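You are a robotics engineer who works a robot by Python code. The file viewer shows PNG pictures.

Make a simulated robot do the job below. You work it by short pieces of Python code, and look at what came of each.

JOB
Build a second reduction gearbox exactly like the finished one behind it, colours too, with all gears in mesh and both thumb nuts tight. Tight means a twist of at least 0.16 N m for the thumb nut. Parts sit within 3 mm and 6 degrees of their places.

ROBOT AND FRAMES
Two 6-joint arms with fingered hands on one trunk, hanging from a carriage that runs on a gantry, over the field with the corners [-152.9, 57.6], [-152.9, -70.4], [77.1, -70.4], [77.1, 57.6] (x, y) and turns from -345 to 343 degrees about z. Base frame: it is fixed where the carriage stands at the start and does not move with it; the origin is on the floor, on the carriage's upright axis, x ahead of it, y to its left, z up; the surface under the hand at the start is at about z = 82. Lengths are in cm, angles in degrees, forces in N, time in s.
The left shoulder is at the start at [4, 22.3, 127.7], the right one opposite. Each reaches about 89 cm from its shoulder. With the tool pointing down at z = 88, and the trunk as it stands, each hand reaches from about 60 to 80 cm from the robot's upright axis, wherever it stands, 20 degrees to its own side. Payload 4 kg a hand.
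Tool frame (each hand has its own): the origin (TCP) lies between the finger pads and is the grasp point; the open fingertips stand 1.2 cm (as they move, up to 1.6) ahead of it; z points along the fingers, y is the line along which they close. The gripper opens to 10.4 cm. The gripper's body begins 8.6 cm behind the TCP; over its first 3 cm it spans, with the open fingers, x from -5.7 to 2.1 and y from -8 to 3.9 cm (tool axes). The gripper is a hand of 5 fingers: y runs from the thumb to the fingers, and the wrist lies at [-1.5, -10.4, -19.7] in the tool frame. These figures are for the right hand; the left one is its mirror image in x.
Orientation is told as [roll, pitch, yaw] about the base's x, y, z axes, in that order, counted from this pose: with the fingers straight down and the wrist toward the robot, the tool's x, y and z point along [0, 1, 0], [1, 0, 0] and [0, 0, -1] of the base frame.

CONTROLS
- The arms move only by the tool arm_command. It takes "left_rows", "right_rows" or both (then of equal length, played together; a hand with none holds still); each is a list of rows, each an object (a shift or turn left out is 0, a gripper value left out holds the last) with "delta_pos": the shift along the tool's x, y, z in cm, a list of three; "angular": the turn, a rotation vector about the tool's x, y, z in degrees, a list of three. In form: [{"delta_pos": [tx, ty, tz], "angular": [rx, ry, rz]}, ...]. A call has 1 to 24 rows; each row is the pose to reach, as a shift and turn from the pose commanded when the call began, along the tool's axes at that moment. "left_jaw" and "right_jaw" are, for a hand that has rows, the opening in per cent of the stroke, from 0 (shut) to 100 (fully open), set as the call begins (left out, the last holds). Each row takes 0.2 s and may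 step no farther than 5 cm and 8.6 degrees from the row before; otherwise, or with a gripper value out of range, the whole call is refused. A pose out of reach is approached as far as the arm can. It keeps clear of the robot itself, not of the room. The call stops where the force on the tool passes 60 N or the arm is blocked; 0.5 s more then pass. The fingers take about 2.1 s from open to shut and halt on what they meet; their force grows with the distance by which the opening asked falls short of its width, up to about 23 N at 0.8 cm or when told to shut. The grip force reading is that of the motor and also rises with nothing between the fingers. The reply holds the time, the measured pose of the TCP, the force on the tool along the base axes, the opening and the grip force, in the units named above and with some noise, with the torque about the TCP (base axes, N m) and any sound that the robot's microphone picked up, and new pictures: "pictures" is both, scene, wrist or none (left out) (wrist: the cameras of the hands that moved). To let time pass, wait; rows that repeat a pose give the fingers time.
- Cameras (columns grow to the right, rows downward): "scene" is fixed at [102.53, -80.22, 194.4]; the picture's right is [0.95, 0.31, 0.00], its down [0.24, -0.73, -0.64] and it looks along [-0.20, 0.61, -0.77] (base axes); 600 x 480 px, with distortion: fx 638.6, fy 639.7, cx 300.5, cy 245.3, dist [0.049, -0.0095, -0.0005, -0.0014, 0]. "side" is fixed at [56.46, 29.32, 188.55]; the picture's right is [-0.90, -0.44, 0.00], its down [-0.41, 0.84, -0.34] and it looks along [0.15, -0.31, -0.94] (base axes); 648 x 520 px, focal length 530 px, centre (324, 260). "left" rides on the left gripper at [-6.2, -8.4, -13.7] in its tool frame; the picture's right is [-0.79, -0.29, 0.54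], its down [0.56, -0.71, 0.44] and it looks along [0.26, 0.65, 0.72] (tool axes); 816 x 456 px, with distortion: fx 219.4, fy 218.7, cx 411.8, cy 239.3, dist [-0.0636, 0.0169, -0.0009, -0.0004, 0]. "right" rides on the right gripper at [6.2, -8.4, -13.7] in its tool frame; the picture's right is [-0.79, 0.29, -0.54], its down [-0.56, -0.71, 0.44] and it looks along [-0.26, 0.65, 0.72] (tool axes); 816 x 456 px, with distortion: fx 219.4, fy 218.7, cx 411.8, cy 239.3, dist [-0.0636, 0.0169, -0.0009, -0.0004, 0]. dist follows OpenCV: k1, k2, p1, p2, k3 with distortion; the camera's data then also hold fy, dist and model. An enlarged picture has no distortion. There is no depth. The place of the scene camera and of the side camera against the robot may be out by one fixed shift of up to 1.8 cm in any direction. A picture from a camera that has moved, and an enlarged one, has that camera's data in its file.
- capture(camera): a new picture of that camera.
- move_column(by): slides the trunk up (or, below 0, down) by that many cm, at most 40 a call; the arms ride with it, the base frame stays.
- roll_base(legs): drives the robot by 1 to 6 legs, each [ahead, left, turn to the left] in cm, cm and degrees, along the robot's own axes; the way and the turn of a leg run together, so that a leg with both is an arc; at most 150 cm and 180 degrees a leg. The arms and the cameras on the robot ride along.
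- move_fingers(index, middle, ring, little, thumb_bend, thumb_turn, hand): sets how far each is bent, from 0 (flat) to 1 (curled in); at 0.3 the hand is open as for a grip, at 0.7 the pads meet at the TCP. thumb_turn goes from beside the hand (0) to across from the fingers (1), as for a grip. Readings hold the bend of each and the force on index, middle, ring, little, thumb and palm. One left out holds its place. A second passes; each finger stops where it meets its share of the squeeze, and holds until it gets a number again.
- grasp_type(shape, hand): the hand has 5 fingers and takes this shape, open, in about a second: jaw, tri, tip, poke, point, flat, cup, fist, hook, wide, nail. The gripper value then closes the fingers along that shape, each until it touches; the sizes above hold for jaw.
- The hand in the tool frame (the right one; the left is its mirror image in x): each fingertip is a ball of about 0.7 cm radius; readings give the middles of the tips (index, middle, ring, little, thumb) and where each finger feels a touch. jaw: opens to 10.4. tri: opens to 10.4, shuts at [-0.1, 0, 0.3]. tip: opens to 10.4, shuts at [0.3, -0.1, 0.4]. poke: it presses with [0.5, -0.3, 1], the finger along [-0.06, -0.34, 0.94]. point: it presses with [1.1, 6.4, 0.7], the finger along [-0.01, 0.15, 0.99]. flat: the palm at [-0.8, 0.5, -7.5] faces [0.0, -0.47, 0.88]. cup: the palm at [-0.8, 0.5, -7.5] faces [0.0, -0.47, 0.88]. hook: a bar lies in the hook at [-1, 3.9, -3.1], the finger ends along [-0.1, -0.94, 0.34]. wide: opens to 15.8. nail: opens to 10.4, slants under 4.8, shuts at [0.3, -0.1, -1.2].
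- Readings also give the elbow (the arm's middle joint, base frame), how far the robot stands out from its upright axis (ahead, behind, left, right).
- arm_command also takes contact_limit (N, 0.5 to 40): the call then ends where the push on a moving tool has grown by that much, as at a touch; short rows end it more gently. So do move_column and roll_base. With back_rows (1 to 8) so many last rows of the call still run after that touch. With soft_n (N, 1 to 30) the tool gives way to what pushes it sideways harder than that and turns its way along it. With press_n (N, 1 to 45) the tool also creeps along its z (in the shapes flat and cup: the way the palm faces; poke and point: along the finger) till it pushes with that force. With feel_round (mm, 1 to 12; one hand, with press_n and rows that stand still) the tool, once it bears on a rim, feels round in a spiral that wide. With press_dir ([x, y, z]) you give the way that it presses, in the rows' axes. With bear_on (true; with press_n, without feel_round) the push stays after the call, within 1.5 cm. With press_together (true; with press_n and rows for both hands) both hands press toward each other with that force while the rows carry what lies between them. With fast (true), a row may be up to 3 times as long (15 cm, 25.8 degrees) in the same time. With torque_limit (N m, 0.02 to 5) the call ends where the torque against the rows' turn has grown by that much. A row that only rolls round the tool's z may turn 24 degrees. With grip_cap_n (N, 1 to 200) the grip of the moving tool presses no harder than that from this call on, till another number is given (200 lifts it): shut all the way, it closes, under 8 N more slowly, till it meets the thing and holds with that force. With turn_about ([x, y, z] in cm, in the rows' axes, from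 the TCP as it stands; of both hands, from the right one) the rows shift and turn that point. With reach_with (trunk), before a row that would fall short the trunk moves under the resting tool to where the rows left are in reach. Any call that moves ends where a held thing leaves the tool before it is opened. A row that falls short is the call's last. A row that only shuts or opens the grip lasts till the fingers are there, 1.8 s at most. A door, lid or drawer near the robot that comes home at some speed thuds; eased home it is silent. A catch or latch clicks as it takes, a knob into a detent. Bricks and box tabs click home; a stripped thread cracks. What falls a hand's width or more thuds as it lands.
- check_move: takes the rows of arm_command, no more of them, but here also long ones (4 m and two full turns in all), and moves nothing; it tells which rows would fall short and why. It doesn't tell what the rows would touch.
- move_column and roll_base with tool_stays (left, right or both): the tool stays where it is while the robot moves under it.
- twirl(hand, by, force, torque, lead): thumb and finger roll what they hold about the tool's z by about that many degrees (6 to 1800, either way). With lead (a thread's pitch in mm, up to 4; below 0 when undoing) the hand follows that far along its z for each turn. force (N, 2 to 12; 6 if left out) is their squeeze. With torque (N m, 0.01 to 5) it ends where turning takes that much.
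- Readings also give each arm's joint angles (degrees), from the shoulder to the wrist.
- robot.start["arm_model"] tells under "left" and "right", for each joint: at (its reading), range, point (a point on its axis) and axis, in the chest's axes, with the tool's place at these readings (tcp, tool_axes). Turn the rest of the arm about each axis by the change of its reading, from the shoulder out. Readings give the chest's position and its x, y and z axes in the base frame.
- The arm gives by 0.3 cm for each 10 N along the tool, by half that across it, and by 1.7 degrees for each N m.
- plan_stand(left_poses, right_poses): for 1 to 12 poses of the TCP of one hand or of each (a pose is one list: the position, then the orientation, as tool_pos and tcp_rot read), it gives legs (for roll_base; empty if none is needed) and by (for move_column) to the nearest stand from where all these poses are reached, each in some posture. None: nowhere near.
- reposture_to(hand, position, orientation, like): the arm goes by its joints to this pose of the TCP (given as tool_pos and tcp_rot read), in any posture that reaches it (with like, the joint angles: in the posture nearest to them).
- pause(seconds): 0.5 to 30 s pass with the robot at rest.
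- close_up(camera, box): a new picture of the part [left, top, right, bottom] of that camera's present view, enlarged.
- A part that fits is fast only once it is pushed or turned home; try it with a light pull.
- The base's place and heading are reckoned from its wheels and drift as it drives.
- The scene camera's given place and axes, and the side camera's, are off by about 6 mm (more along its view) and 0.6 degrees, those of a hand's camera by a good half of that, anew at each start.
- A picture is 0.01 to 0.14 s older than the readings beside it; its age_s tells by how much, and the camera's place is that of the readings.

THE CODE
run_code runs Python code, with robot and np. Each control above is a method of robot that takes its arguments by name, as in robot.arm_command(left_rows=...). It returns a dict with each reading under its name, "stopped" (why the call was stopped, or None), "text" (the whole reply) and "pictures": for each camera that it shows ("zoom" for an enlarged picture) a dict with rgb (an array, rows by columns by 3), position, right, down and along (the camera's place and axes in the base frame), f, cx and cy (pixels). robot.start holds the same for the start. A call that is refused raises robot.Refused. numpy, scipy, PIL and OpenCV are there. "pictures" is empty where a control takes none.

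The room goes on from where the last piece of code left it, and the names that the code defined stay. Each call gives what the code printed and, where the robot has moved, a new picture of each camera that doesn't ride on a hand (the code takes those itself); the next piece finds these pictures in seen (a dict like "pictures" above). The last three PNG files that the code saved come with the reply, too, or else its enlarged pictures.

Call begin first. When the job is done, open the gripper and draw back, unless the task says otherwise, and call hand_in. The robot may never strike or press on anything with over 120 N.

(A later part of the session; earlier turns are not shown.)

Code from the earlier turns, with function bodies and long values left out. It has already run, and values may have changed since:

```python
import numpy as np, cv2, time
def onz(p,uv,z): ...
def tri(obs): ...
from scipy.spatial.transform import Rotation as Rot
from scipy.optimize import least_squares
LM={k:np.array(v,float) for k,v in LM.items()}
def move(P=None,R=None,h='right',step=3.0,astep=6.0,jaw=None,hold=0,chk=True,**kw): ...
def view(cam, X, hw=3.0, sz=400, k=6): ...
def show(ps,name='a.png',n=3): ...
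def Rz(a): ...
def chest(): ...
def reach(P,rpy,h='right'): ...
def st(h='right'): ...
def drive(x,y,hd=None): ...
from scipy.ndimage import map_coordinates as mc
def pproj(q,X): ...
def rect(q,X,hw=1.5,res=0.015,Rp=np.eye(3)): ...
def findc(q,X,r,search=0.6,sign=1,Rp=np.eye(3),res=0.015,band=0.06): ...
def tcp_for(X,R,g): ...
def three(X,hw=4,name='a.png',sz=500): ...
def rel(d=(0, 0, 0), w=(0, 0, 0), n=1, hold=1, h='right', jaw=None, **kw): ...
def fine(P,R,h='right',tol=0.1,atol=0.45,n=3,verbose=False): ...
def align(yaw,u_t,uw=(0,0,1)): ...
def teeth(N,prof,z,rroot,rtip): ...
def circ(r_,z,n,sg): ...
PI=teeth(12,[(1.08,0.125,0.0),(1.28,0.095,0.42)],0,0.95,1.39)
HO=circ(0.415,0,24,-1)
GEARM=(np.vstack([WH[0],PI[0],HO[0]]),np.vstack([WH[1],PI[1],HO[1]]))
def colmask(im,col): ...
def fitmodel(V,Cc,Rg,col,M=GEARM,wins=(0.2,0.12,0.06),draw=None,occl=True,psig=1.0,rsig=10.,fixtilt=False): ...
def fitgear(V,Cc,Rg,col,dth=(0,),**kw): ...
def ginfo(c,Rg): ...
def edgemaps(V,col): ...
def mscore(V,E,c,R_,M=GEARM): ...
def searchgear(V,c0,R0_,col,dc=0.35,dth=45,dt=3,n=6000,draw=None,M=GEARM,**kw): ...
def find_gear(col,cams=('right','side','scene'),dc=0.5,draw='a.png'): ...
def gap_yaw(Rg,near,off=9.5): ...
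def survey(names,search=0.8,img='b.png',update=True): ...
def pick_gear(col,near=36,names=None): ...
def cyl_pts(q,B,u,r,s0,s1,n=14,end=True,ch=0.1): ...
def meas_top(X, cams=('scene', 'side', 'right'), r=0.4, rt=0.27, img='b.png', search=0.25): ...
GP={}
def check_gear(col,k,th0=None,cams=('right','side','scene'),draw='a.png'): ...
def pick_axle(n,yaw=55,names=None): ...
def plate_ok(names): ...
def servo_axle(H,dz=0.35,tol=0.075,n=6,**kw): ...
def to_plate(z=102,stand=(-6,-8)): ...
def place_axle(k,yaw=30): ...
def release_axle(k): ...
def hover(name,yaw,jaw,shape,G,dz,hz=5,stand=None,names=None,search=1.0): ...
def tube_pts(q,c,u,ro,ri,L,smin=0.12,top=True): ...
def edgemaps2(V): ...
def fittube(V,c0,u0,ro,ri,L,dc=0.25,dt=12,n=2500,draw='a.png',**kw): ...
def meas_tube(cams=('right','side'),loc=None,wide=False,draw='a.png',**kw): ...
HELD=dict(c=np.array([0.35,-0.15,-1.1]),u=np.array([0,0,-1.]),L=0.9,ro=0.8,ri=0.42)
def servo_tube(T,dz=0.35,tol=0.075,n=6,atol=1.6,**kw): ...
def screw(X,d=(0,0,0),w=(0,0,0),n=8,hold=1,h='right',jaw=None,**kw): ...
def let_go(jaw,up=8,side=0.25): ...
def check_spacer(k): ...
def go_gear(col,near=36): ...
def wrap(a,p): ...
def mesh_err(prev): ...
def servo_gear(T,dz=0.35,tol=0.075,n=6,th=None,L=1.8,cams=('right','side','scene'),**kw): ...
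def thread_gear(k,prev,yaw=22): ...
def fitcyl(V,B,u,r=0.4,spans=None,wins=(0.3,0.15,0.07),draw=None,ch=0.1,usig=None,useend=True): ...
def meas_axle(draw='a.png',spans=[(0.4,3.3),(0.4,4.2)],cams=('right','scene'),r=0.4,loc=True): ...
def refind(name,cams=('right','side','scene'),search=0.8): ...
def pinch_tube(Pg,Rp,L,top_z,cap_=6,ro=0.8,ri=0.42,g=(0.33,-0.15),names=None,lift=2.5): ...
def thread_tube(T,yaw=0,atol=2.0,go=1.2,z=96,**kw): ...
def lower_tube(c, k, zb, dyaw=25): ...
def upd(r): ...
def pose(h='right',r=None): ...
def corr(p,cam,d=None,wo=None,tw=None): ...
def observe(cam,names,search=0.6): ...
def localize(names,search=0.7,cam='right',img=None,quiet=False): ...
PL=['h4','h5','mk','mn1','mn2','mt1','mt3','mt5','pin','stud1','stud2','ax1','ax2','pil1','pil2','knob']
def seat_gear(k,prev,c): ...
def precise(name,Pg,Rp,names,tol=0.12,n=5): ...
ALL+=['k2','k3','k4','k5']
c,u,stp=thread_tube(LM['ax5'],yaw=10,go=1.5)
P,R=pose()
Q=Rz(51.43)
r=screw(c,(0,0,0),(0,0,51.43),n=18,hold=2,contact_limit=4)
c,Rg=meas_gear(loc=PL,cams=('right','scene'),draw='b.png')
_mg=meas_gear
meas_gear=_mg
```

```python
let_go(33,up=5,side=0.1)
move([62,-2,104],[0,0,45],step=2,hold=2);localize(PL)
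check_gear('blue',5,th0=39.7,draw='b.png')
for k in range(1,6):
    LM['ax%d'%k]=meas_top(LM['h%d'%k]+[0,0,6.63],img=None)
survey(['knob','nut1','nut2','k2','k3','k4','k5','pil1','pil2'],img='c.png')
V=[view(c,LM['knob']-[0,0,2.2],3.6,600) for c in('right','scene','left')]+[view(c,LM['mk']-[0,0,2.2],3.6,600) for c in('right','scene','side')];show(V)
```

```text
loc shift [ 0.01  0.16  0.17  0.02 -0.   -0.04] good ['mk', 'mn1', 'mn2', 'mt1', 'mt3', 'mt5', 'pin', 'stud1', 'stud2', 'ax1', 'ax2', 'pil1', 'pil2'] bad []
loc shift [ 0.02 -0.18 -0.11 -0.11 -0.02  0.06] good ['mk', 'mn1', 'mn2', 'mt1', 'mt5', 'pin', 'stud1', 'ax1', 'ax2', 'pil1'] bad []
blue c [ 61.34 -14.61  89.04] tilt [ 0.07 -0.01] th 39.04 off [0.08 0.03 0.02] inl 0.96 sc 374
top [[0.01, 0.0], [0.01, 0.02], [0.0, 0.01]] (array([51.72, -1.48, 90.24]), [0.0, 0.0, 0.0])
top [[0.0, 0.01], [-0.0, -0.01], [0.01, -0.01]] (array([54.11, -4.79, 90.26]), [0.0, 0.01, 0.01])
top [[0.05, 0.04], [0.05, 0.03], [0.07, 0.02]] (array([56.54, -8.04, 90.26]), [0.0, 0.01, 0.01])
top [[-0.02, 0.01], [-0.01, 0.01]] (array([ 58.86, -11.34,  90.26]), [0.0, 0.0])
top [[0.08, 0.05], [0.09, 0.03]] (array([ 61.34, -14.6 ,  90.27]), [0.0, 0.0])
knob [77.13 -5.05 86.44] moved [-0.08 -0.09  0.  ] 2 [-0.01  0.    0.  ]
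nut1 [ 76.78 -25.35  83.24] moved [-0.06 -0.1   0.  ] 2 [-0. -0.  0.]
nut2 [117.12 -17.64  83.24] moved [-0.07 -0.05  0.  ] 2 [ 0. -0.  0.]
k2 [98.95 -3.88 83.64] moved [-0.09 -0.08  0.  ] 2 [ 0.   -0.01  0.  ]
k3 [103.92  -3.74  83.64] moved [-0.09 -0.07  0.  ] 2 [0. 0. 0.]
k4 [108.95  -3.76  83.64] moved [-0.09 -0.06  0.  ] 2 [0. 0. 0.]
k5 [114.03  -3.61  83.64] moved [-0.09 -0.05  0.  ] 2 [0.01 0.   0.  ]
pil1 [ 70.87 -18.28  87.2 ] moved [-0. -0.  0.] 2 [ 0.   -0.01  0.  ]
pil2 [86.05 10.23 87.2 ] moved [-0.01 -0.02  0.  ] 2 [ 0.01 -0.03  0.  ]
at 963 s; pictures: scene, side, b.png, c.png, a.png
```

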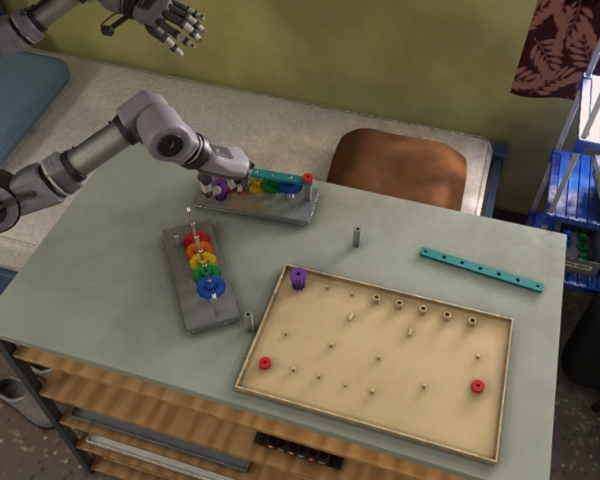

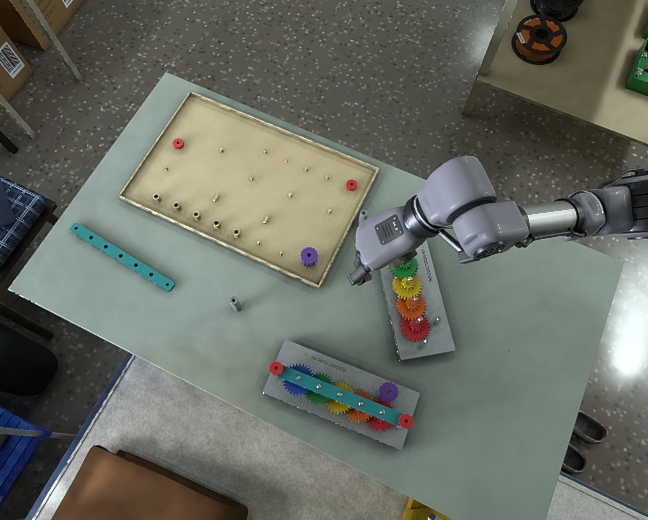

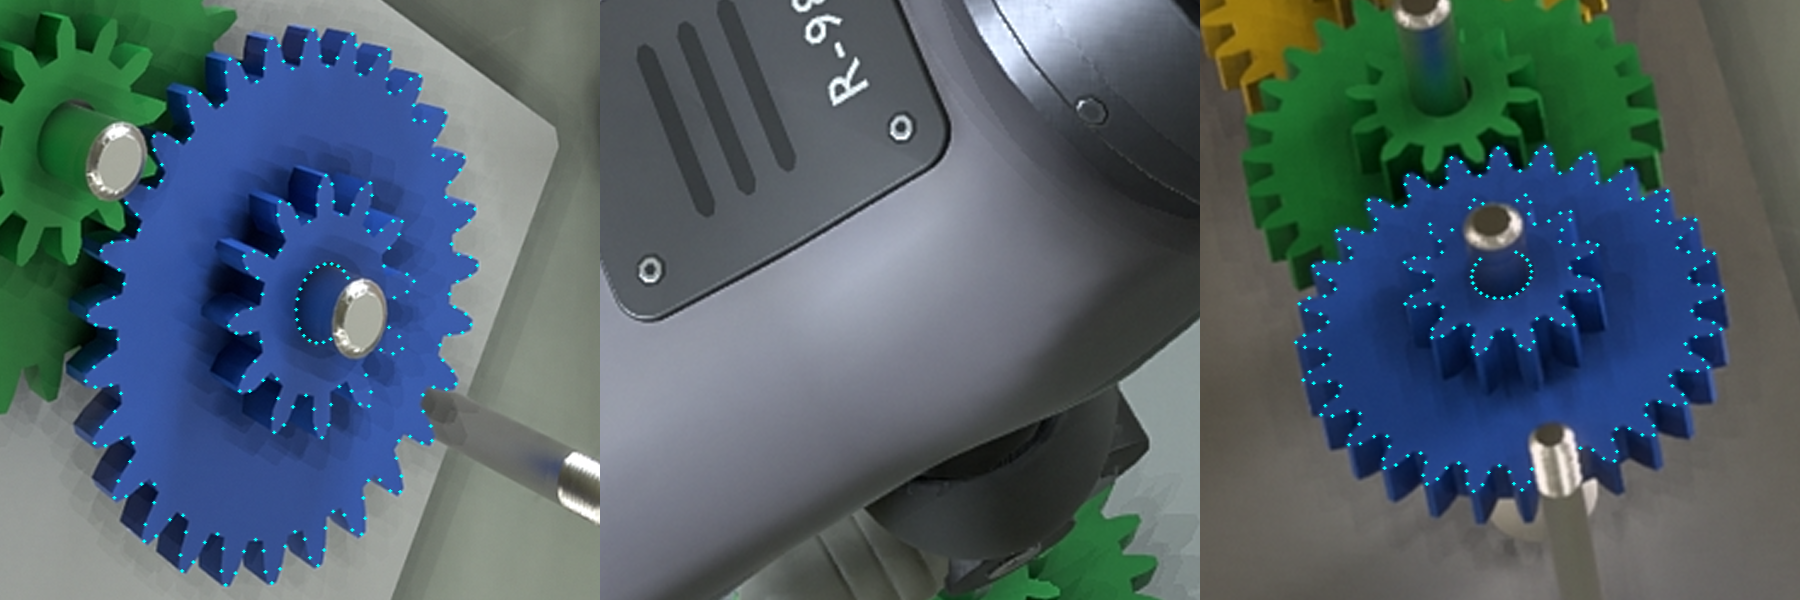

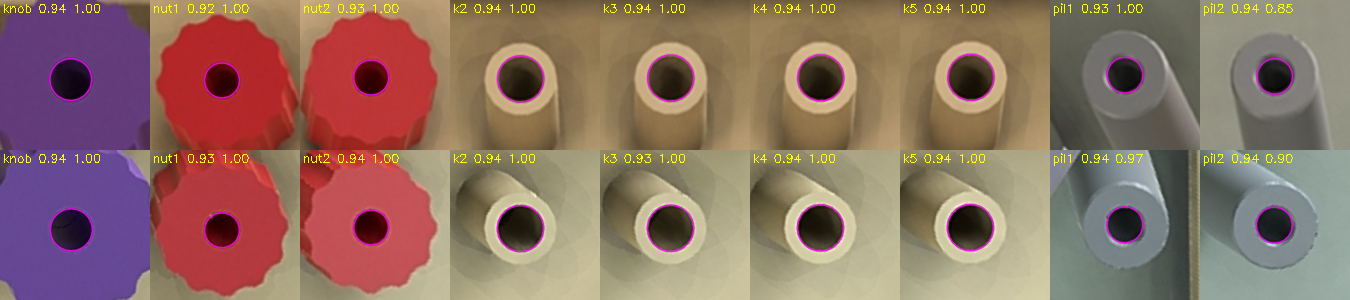

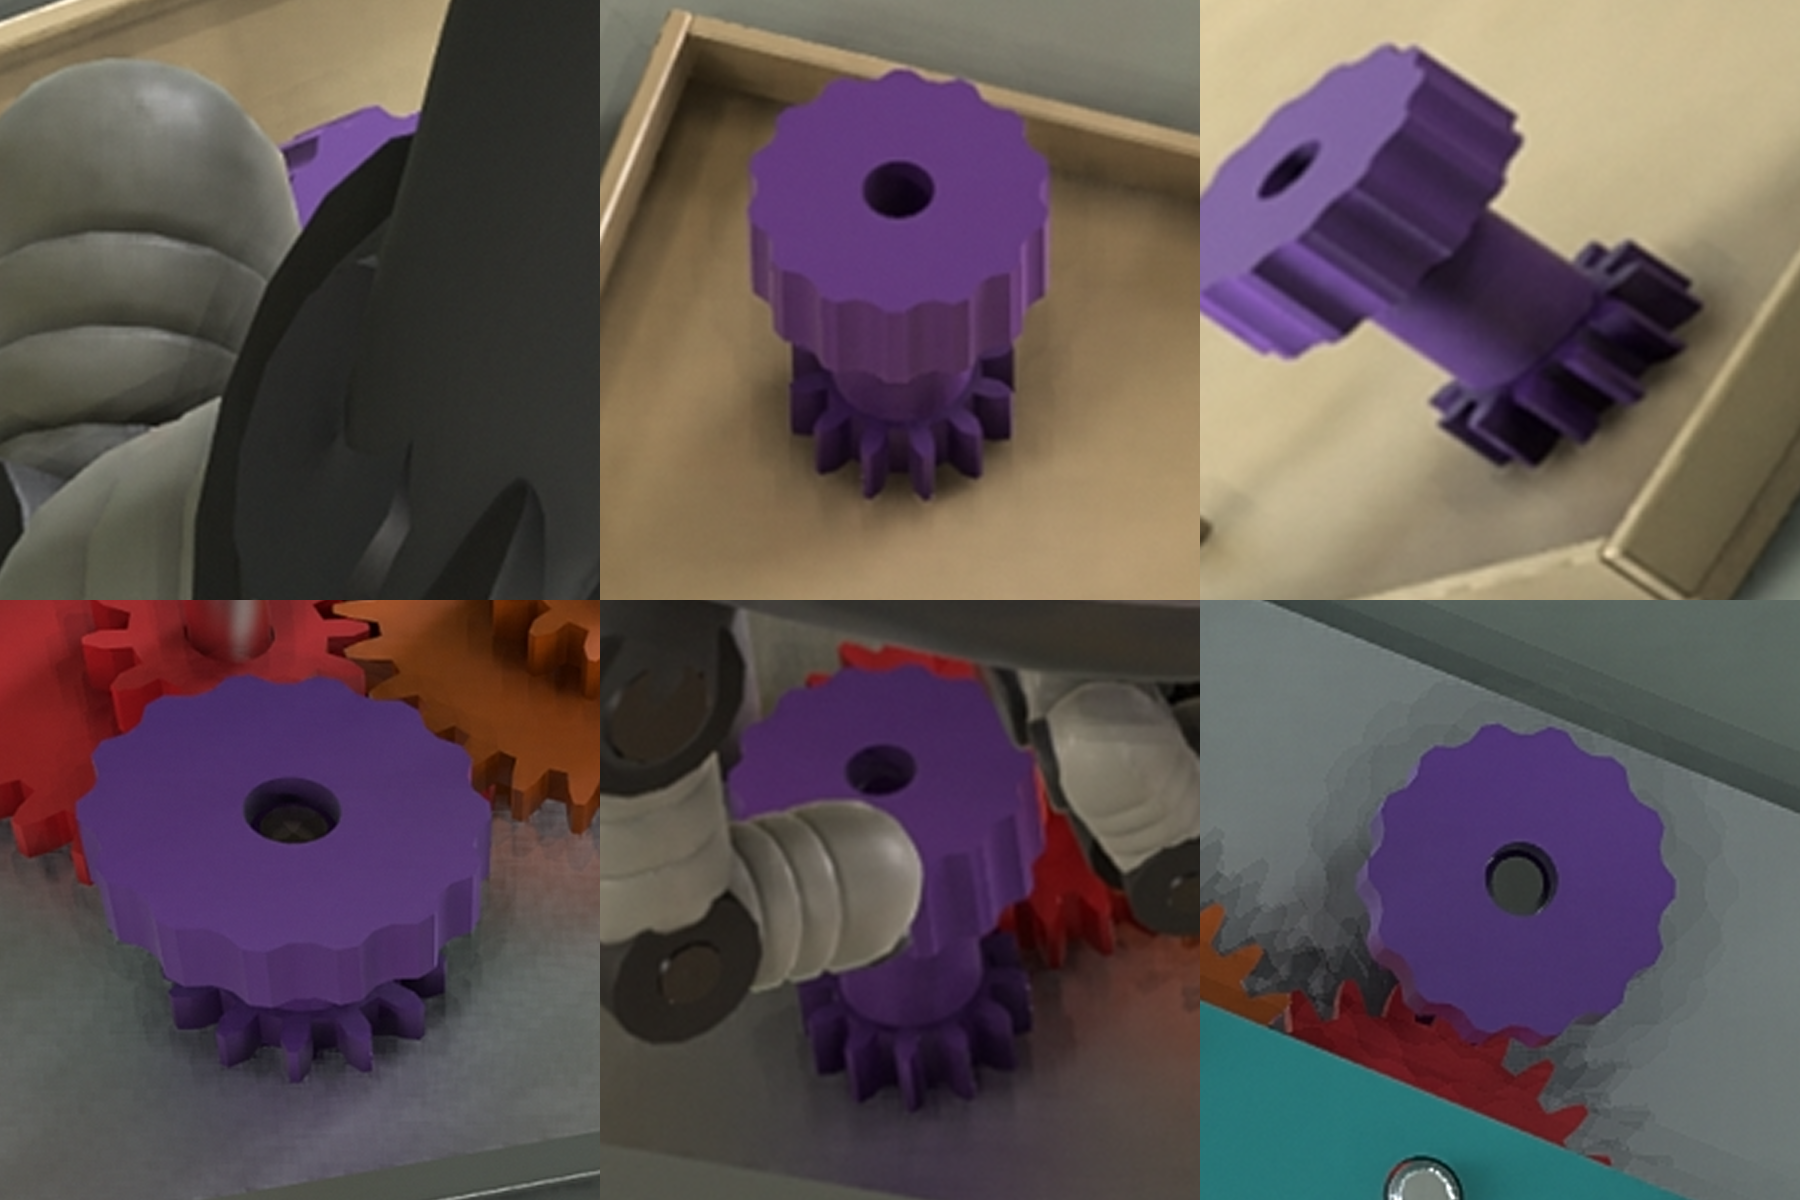

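```python
qd=view('side',LM['knob']-[0,0,2],3.6,700);qsn=view('scene',LM['knob']-[0,0,2.2],3.6,700)
im=rect(qd,LM['knob'],2.2,0.008);n=im.shape[0]//2
an=np.radians(np.arange(0,360,1.));rs=np.arange(1.5,2.0,0.005);m=colmask(rect(qsn,LM['knob'],2.2,0.008),'knob').astype(float)
prof=np.array([1.5+0.005*mc(m,[n-np.sin(a)*rs/0.008,n+np.cos(a)*rs/0.008],order=1).sum() for a in an])
sel=(np.degrees(an)>45)&(np.degrees(an)<165)
for N in (12,14,16):
    A=np.c_[np.ones(sel.sum()),np.cos(N*an[sel]),np.sin(N*an[sel]),np.cos(2*N*an[sel]),np.sin(2*N*an[sel])];k=np.linalg.lstsq(A,prof[sel],rcond=None)[0];print(N,k.round(3),np.degrees(np.arctan2(k[2],k[1]))/N)
ims=[im]
for z in(3.5,3.6):
    a=rect(qsn,LM['knob']-[0,0,z],2.2,0.008);a=np.clip(a*1.7,0,255).astype(np.uint8)
    for p in PI[0]: cv2.circle(a,(int(n+p[0]/0.008),int(n-p[1]/0.008)),2,(0,255,255),-1)
    ims.append(a)
show(ims)
```

```text
12 [ 1.72 -0.03 -0.01 -0.01 -0.  ] -13.567658676694101
14 [ 1.72  0.05  0.06 -0.    0.  ] 3.6194299988133984
16 [ 1.72 -0.   -0.03 -0.    0.  ] -5.877029953602304
at 963 s; pictures: a.png
```

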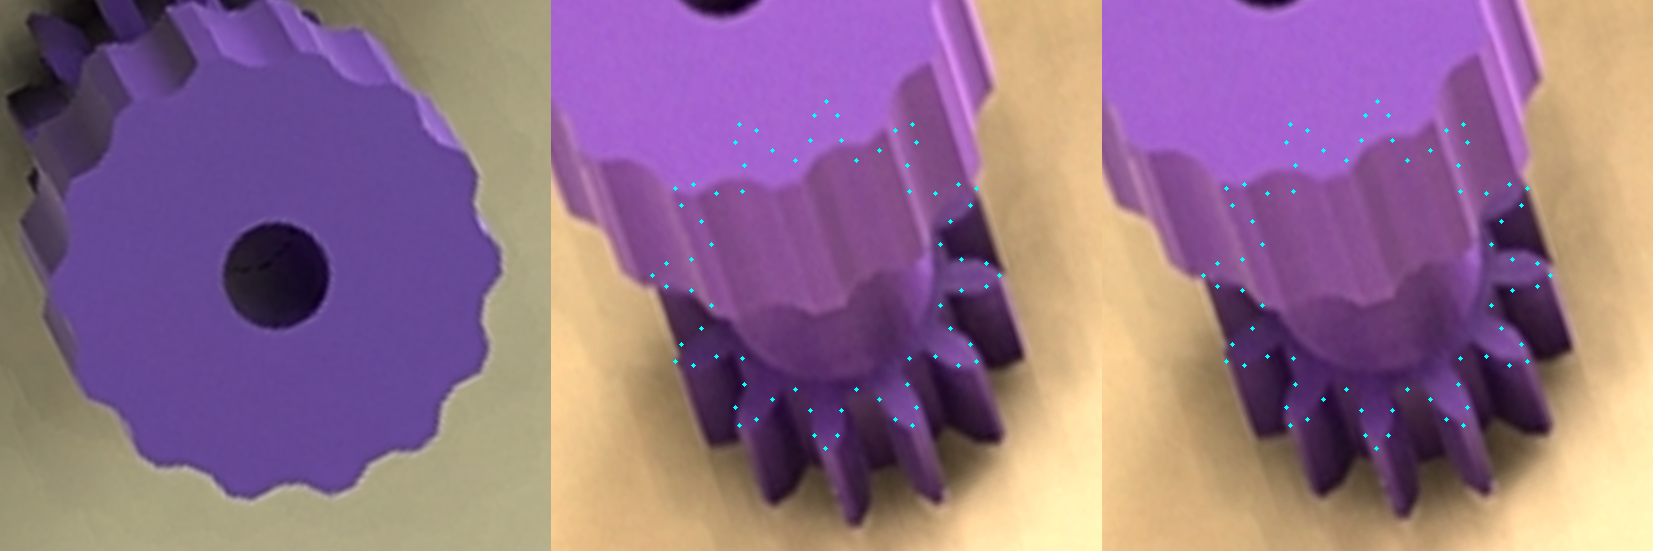

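```python
a=np.linspace(0,2*np.pi,84,endpoint=False);ph=np.radians(3.0);rr=1.72+0.078*np.cos(14*(a-ph));dr=-0.078*14*np.sin(14*(a-ph))
er=np.c_[np.cos(a),np.sin(a),0*a];et=np.c_[-np.sin(a),np.cos(a),0*a];nn=er-et*(dr/rr)[:,None];nn/=np.linalg.norm(nn,axis=1)[:,None]
KNOBM=(np.vstack([er*rr[:,None],HO[0],PI[0]+[0,0,-3.5]]),np.vstack([nn,HO[1],PI[1]]))
import inspect
def vis_knob(cl,M):
    d=cl-M[0];d=d/d[:,2:3];low=M[0][:,2]<-1;bad=np.zeros(len(d),bool)
    for hh,r_ in((0.3,0.85),(1.0,0.85),(2.1,1.85),(2.8,1.85),(3.5,1.85)): bad|=low&(np.hypot(*(M[0]+d*hh)[:,:2].T)<r_)
    return ~bad
def fitmodel(V,Cc,Rg,col,M=GEARM,wins=(0.2,0.12,0.06),draw=None,occl=True,psig=1.0,rsig=10.,fixtilt=False):
    Cc=np.array(Cc,float);G=[cv2.GaussianBlur(q['rgb'].astype(np.float32),(0,0),1.0) for q in V]
    MK=[cv2.GaussianBlur(colmask(q['rgb'],col).astype(np.float32),(0,0),1.5) for q in V]
    def mk(x): return Cc+x[:3],Rot.from_rotvec(x[3:],degrees=True).as_matrix()@Rg
    x=np.zeros(6)
    for win in wins:
        c,R_=mk(x);X=M[0]@R_.T+c;N=M[1]@R_.T;Tn=np.cross(R_[:,2],N);obs=[]
        for q,g,mkk in zip(V,G,MK):
            uv=pproj(q,X);t=pproj(q,X+0.01*Tn)-uv;t/=np.linalg.norm(t,axis=1)[:,None];n2=pproj(q,X+0.01*N)-uv
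            nv=n2-t*np.sum(t*n2,1)[:,None];sc=np.linalg.norm(nv,axis=1)/0.01;nv/=np.linalg.norm(nv,axis=1)[:,None]
            ppc=q['f']/((c-q['position'])@q['along'])
            ui=pproj(q,X-0.07*N);ok=mc(mkk,[ui[:,1],ui[:,0]],order=1)>(0.3 if win>0.1 else 0.6)
            cl=(q['position']-c)@R_
            if M is GEARM:
                d=cl-M[0];d/=d[:,2:3]
                for hh in(0.3,0.65,1.0): ok&=~((M[0][:,2]<-0.5)&(np.hypot(*(M[0]+d*hh)[:,:2].T)<1.5))
            elif M is KNOBM: ok&=vis_knob(cl,M)
            ts=np.linspace(-win,win,41);tt=ts[None,:]*np.maximum(sc,0.5*ppc)[:,None]
            xs=uv[:,0,None]+nv[:,0,None]*tt;ys=uv[:,1,None]+nv[:,1,None]*tt
            pr=np.stack([mc(g[...,k],[ys,xs],order=1,mode='nearest') for k in range(3)],-1)
            dv=np.linalg.norm(np.gradient(pr,axis=1),axis=2)/np.abs(tt[:,1:2]-tt[:,:1]);k=(dv*np.exp(-0.5*(ts/win)**2)).argmax(1);i=np.arange(len(X))
            w=np.clip(dv[i,k]/6,0,1)*ok*(k>0)*(k<40)
            obs.append((uv+nv*tt[i,k][:,None],nv,ppc,w))
        def res(x):
            c,R_=mk(x);X=M[0]@R_.T+c
            return np.concatenate([(np.sum((pproj(q,X)-pt)*nv,1)/ppc/0.015*w)[w>0.15] for q,(pt,nv,ppc,w) in zip(V,obs)]+[x[:3]/psig,x[3:]/np.array([0.01,0.01,rsig] if fixtilt else [rsig]*3)])
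        s=least_squares(res,x,loss='cauchy',f_scale=3 if win>0.1 else 1.2);x=s.x
    c,R_=mk(x);inl=float(np.mean(np.abs(s.fun[:-6])<2));nin=int(np.sum(np.abs(s.fun[:-6])<2))
    if draw:
        ims=[]
        for q,o in zip(V,obs):
            im=q['rgb'].copy()
            for a,w in zip(pproj(q,M[0]@R_.T+c),o[3]):
                if w>0.15: cv2.circle(im,(int(a[0]*16),int(a[1]*16)),20,(0,255,255),-1,cv2.LINE_AA,4)
            ims.append(im)
        show(ims,draw)
    return c,R_,inl,nin
ck,Rk,inl,nin=fitmodel([qd,qsn],LM['knob'],Rz(0.6),'knob',M=KNOBM,draw='a.png');print(ginfo(ck,Rk),inl,nin)
check_gear('red',1,th0=GP['red'],draw='b.png')
PHK=np.degrees(np.arctan2(*(LM['h1']-LM['pin'])[[1,0]]));print(PHK,np.linalg.norm((LM['h1']-LM['pin'])[:2]))
def knob_target(): return PHK-(7/3)*wrap(GP['red']-PHK-360/56,360/28)
th0=np.degrees(np.arctan2(Rk[1,0],Rk[0,0]));yp=-53-(knob_target()-th0);yp=yp+30*round((5-yp)/30);print('target',knob_target(),'pick yaw',yp)
for z in(88,93,98): print(reach([48.4,-3.9,z],[0,0,-53]))
```

```text
c [77.13 -5.05 86.44] tilt [0.03 0.04] th 0.47 0.9318181818181818 246
red c [51.75 -1.46 85.41] tilt [ 0.13 -0.13] th -39.64 off [ 0.03  0.03 -0.01] inl 0.94 sc 418
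36.11908128984917 4.057089331435181
target 47.88587601592142 pick yaw 19.585563149731655
(array([  9.61,  -6.92,   0.  ,  73.66, -43.69, -88.15,  98.53]), np.float64(0.008595666489745928), np.float64(16.07563015470139))
(array([  9.65,  -7.72,   0.  ,  82.79, -44.64, -94.85,  92.26]), np.float64(0.0013255813644790328), np.float64(15.277056037661552))
(array([  11.01,   -8.47,    0.  ,   90.23,  -46.23, -101.19,   86.11]), np.float64(0.00019181971632114384), np.float64(13.814532354078025))
at 963 s; pictures: a.png, b.png
```

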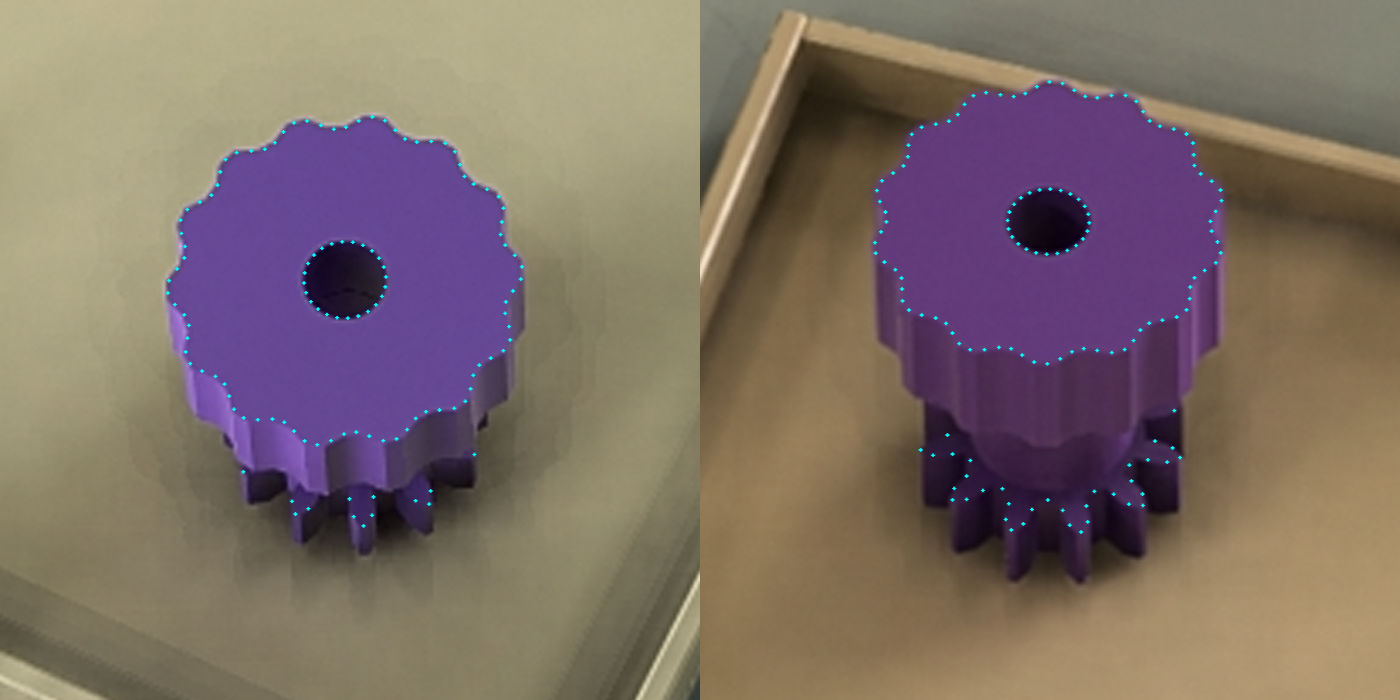

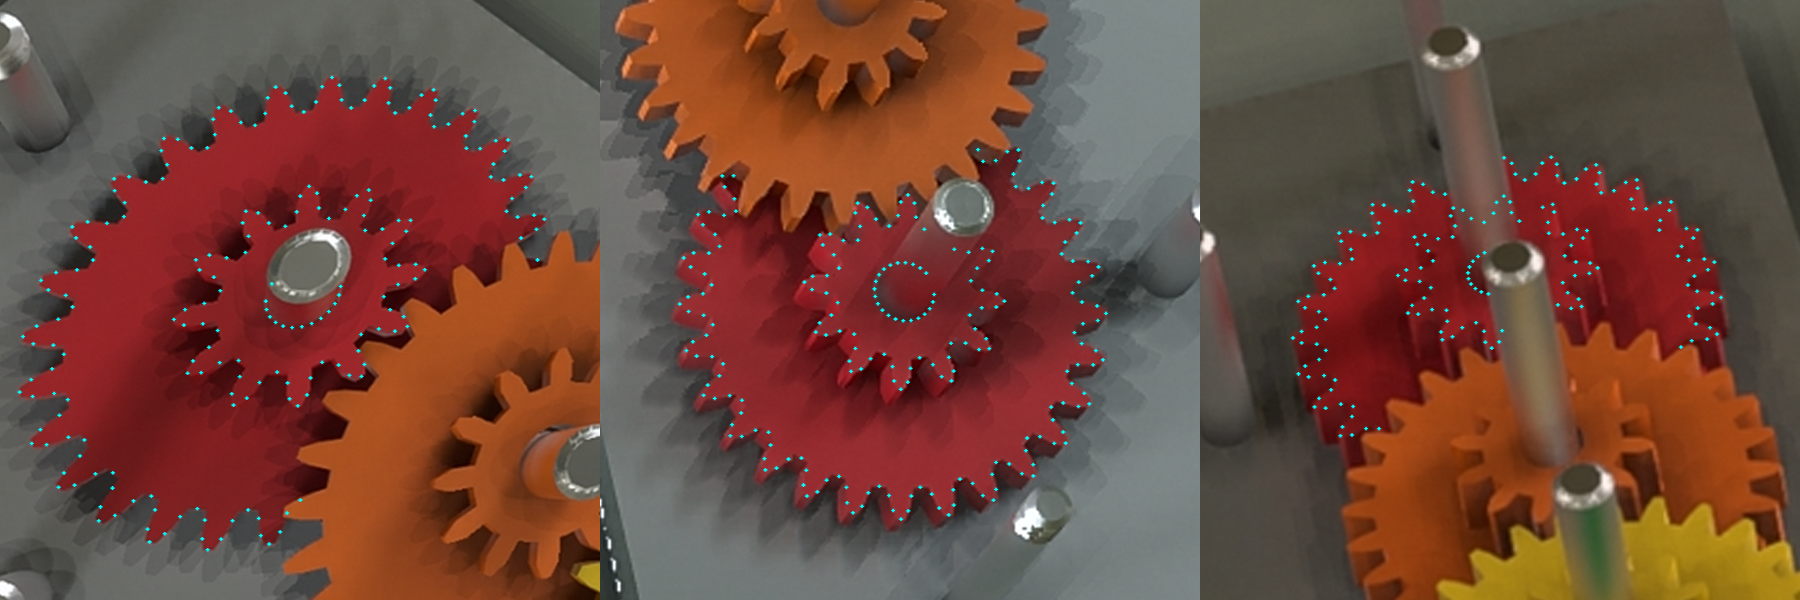

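```python
import inspect
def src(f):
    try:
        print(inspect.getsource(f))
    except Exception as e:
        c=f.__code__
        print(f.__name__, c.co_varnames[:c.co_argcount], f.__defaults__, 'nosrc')
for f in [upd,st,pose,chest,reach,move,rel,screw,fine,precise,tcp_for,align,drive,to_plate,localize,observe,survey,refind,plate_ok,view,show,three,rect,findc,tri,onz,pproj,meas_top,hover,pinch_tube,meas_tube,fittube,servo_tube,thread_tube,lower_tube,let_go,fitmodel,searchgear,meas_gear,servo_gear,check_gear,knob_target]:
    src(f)
print(KNOBM); print(HELD); print(LM)
st()
```

```text
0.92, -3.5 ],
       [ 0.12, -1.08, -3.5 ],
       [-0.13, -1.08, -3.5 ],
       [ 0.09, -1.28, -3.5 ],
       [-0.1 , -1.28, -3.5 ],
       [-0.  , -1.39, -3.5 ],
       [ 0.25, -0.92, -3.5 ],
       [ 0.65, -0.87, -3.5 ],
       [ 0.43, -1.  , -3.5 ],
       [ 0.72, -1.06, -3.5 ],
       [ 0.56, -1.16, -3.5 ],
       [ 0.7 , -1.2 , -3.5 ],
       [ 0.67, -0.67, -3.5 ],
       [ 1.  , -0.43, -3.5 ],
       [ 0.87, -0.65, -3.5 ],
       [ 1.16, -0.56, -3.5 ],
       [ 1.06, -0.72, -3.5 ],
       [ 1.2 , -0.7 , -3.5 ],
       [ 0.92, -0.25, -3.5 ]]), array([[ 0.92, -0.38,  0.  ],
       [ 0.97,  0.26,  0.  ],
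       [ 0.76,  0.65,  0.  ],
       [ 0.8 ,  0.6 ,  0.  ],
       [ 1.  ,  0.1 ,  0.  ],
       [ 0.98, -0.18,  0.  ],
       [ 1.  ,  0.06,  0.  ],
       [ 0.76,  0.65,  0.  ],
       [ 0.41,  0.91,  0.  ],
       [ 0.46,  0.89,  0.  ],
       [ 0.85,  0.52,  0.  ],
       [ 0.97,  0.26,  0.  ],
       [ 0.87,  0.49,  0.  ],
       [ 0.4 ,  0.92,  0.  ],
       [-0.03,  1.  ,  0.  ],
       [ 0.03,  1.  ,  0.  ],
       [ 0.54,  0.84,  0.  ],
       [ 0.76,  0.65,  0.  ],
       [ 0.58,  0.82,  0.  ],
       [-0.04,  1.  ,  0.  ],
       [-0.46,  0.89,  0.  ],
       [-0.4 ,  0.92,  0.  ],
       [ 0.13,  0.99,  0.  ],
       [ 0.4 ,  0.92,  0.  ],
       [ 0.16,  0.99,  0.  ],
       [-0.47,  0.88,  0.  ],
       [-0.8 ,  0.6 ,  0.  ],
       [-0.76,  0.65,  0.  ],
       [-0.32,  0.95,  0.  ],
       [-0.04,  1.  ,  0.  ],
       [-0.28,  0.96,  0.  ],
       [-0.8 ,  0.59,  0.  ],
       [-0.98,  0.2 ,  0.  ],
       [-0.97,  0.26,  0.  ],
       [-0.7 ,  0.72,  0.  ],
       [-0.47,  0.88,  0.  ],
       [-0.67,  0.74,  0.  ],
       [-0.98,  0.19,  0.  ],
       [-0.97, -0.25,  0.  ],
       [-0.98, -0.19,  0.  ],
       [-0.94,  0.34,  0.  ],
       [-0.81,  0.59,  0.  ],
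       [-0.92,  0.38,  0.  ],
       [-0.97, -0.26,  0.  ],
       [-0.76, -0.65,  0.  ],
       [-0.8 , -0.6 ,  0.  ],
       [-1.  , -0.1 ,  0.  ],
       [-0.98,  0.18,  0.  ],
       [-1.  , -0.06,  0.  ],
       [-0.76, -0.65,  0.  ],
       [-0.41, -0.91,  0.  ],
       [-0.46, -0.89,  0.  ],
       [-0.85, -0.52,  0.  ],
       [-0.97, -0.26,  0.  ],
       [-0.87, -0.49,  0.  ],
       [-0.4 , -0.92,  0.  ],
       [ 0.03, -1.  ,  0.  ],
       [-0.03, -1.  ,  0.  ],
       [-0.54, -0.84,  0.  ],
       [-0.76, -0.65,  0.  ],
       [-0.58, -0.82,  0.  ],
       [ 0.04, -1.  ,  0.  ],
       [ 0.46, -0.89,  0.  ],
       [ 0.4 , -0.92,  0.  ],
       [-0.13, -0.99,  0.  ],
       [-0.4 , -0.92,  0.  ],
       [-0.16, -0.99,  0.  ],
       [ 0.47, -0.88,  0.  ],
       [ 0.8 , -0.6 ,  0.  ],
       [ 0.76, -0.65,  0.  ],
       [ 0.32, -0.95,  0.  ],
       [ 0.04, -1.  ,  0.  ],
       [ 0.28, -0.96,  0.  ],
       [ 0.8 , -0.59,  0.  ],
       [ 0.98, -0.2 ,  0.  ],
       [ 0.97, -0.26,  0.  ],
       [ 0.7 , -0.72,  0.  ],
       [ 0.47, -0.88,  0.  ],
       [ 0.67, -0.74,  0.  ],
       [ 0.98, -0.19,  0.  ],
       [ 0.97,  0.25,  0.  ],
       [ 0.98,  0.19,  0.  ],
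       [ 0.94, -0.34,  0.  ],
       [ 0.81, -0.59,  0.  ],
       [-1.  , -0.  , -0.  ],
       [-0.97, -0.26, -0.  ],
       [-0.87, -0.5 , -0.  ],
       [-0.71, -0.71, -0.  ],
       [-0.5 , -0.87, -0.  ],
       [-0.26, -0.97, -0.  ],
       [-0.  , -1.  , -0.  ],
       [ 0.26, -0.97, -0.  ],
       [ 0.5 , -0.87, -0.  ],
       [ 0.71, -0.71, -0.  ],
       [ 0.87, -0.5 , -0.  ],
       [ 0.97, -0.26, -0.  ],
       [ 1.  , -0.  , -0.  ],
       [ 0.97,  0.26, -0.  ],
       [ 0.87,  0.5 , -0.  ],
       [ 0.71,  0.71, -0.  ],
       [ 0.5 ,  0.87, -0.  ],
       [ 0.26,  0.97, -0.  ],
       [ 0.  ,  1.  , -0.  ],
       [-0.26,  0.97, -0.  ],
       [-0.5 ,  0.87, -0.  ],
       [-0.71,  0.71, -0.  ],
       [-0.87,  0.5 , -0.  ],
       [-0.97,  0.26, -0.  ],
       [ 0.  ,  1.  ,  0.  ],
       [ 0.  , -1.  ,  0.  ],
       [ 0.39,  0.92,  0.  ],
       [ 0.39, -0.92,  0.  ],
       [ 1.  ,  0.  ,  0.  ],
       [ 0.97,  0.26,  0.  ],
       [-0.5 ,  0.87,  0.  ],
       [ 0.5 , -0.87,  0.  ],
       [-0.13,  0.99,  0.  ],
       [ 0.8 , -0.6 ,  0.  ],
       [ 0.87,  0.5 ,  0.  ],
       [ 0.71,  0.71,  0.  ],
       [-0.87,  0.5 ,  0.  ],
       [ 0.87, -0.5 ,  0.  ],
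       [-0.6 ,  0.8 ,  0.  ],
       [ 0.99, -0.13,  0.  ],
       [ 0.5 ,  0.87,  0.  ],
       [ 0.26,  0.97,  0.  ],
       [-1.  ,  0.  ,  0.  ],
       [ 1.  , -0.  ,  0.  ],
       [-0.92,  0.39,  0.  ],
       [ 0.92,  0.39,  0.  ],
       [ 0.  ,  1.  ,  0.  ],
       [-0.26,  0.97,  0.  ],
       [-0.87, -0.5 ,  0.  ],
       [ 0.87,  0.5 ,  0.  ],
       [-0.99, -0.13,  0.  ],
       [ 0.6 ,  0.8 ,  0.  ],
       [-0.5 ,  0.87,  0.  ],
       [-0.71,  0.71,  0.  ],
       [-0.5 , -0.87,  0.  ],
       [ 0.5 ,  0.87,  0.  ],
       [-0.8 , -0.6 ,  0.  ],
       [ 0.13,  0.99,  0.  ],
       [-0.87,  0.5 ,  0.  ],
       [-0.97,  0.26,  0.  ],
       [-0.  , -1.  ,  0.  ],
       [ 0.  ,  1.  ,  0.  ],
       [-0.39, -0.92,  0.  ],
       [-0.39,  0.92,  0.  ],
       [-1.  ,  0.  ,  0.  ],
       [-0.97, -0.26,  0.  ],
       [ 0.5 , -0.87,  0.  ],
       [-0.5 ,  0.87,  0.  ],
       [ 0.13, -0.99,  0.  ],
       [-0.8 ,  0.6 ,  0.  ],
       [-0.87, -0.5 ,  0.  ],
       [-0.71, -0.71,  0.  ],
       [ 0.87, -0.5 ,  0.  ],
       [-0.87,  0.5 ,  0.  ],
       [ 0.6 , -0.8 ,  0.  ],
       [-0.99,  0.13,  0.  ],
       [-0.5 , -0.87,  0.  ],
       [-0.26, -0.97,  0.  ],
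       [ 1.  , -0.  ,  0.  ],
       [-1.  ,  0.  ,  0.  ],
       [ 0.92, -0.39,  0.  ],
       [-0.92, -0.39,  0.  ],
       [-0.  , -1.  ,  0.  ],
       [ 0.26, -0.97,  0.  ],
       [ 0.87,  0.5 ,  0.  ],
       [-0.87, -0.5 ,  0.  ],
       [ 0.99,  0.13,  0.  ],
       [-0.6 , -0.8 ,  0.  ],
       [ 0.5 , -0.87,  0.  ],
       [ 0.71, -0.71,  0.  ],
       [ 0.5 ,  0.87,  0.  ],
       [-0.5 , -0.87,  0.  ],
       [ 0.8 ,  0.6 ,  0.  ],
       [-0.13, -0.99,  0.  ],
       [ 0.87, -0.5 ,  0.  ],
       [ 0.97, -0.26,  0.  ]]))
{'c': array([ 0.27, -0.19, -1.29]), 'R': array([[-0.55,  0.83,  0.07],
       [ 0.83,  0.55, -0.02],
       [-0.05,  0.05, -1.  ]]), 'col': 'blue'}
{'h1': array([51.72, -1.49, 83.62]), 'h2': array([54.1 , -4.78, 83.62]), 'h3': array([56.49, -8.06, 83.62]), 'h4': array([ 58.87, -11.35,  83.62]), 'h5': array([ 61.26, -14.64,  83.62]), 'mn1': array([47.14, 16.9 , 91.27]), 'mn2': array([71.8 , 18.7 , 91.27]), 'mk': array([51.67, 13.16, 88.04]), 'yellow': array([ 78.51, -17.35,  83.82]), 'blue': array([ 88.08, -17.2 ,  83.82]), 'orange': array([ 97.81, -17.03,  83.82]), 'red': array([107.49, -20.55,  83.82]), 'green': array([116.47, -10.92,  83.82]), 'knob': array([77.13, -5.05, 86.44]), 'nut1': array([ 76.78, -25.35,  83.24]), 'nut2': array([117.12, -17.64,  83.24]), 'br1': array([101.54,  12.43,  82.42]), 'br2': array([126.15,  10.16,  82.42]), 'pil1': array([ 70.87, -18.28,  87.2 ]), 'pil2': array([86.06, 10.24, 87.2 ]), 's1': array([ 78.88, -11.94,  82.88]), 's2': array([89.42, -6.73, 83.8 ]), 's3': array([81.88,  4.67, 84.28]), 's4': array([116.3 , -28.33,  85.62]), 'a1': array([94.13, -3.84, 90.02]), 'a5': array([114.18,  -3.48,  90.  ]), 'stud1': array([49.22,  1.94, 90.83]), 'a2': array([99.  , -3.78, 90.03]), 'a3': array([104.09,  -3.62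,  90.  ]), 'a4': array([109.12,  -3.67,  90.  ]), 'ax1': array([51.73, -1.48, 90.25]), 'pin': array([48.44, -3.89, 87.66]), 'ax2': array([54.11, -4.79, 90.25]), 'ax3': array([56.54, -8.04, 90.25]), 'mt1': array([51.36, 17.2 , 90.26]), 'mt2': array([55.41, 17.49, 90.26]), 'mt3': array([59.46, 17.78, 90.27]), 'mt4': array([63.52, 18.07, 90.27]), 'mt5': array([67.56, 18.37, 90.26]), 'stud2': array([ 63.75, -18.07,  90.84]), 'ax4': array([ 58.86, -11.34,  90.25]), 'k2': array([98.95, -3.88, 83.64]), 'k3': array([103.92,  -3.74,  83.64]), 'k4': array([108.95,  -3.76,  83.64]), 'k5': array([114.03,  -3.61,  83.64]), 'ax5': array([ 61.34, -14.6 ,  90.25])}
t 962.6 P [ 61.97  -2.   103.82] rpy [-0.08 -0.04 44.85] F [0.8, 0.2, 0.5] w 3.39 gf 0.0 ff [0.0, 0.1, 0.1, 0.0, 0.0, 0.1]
at 963 s; pictures: none, as the robot has not moved
```

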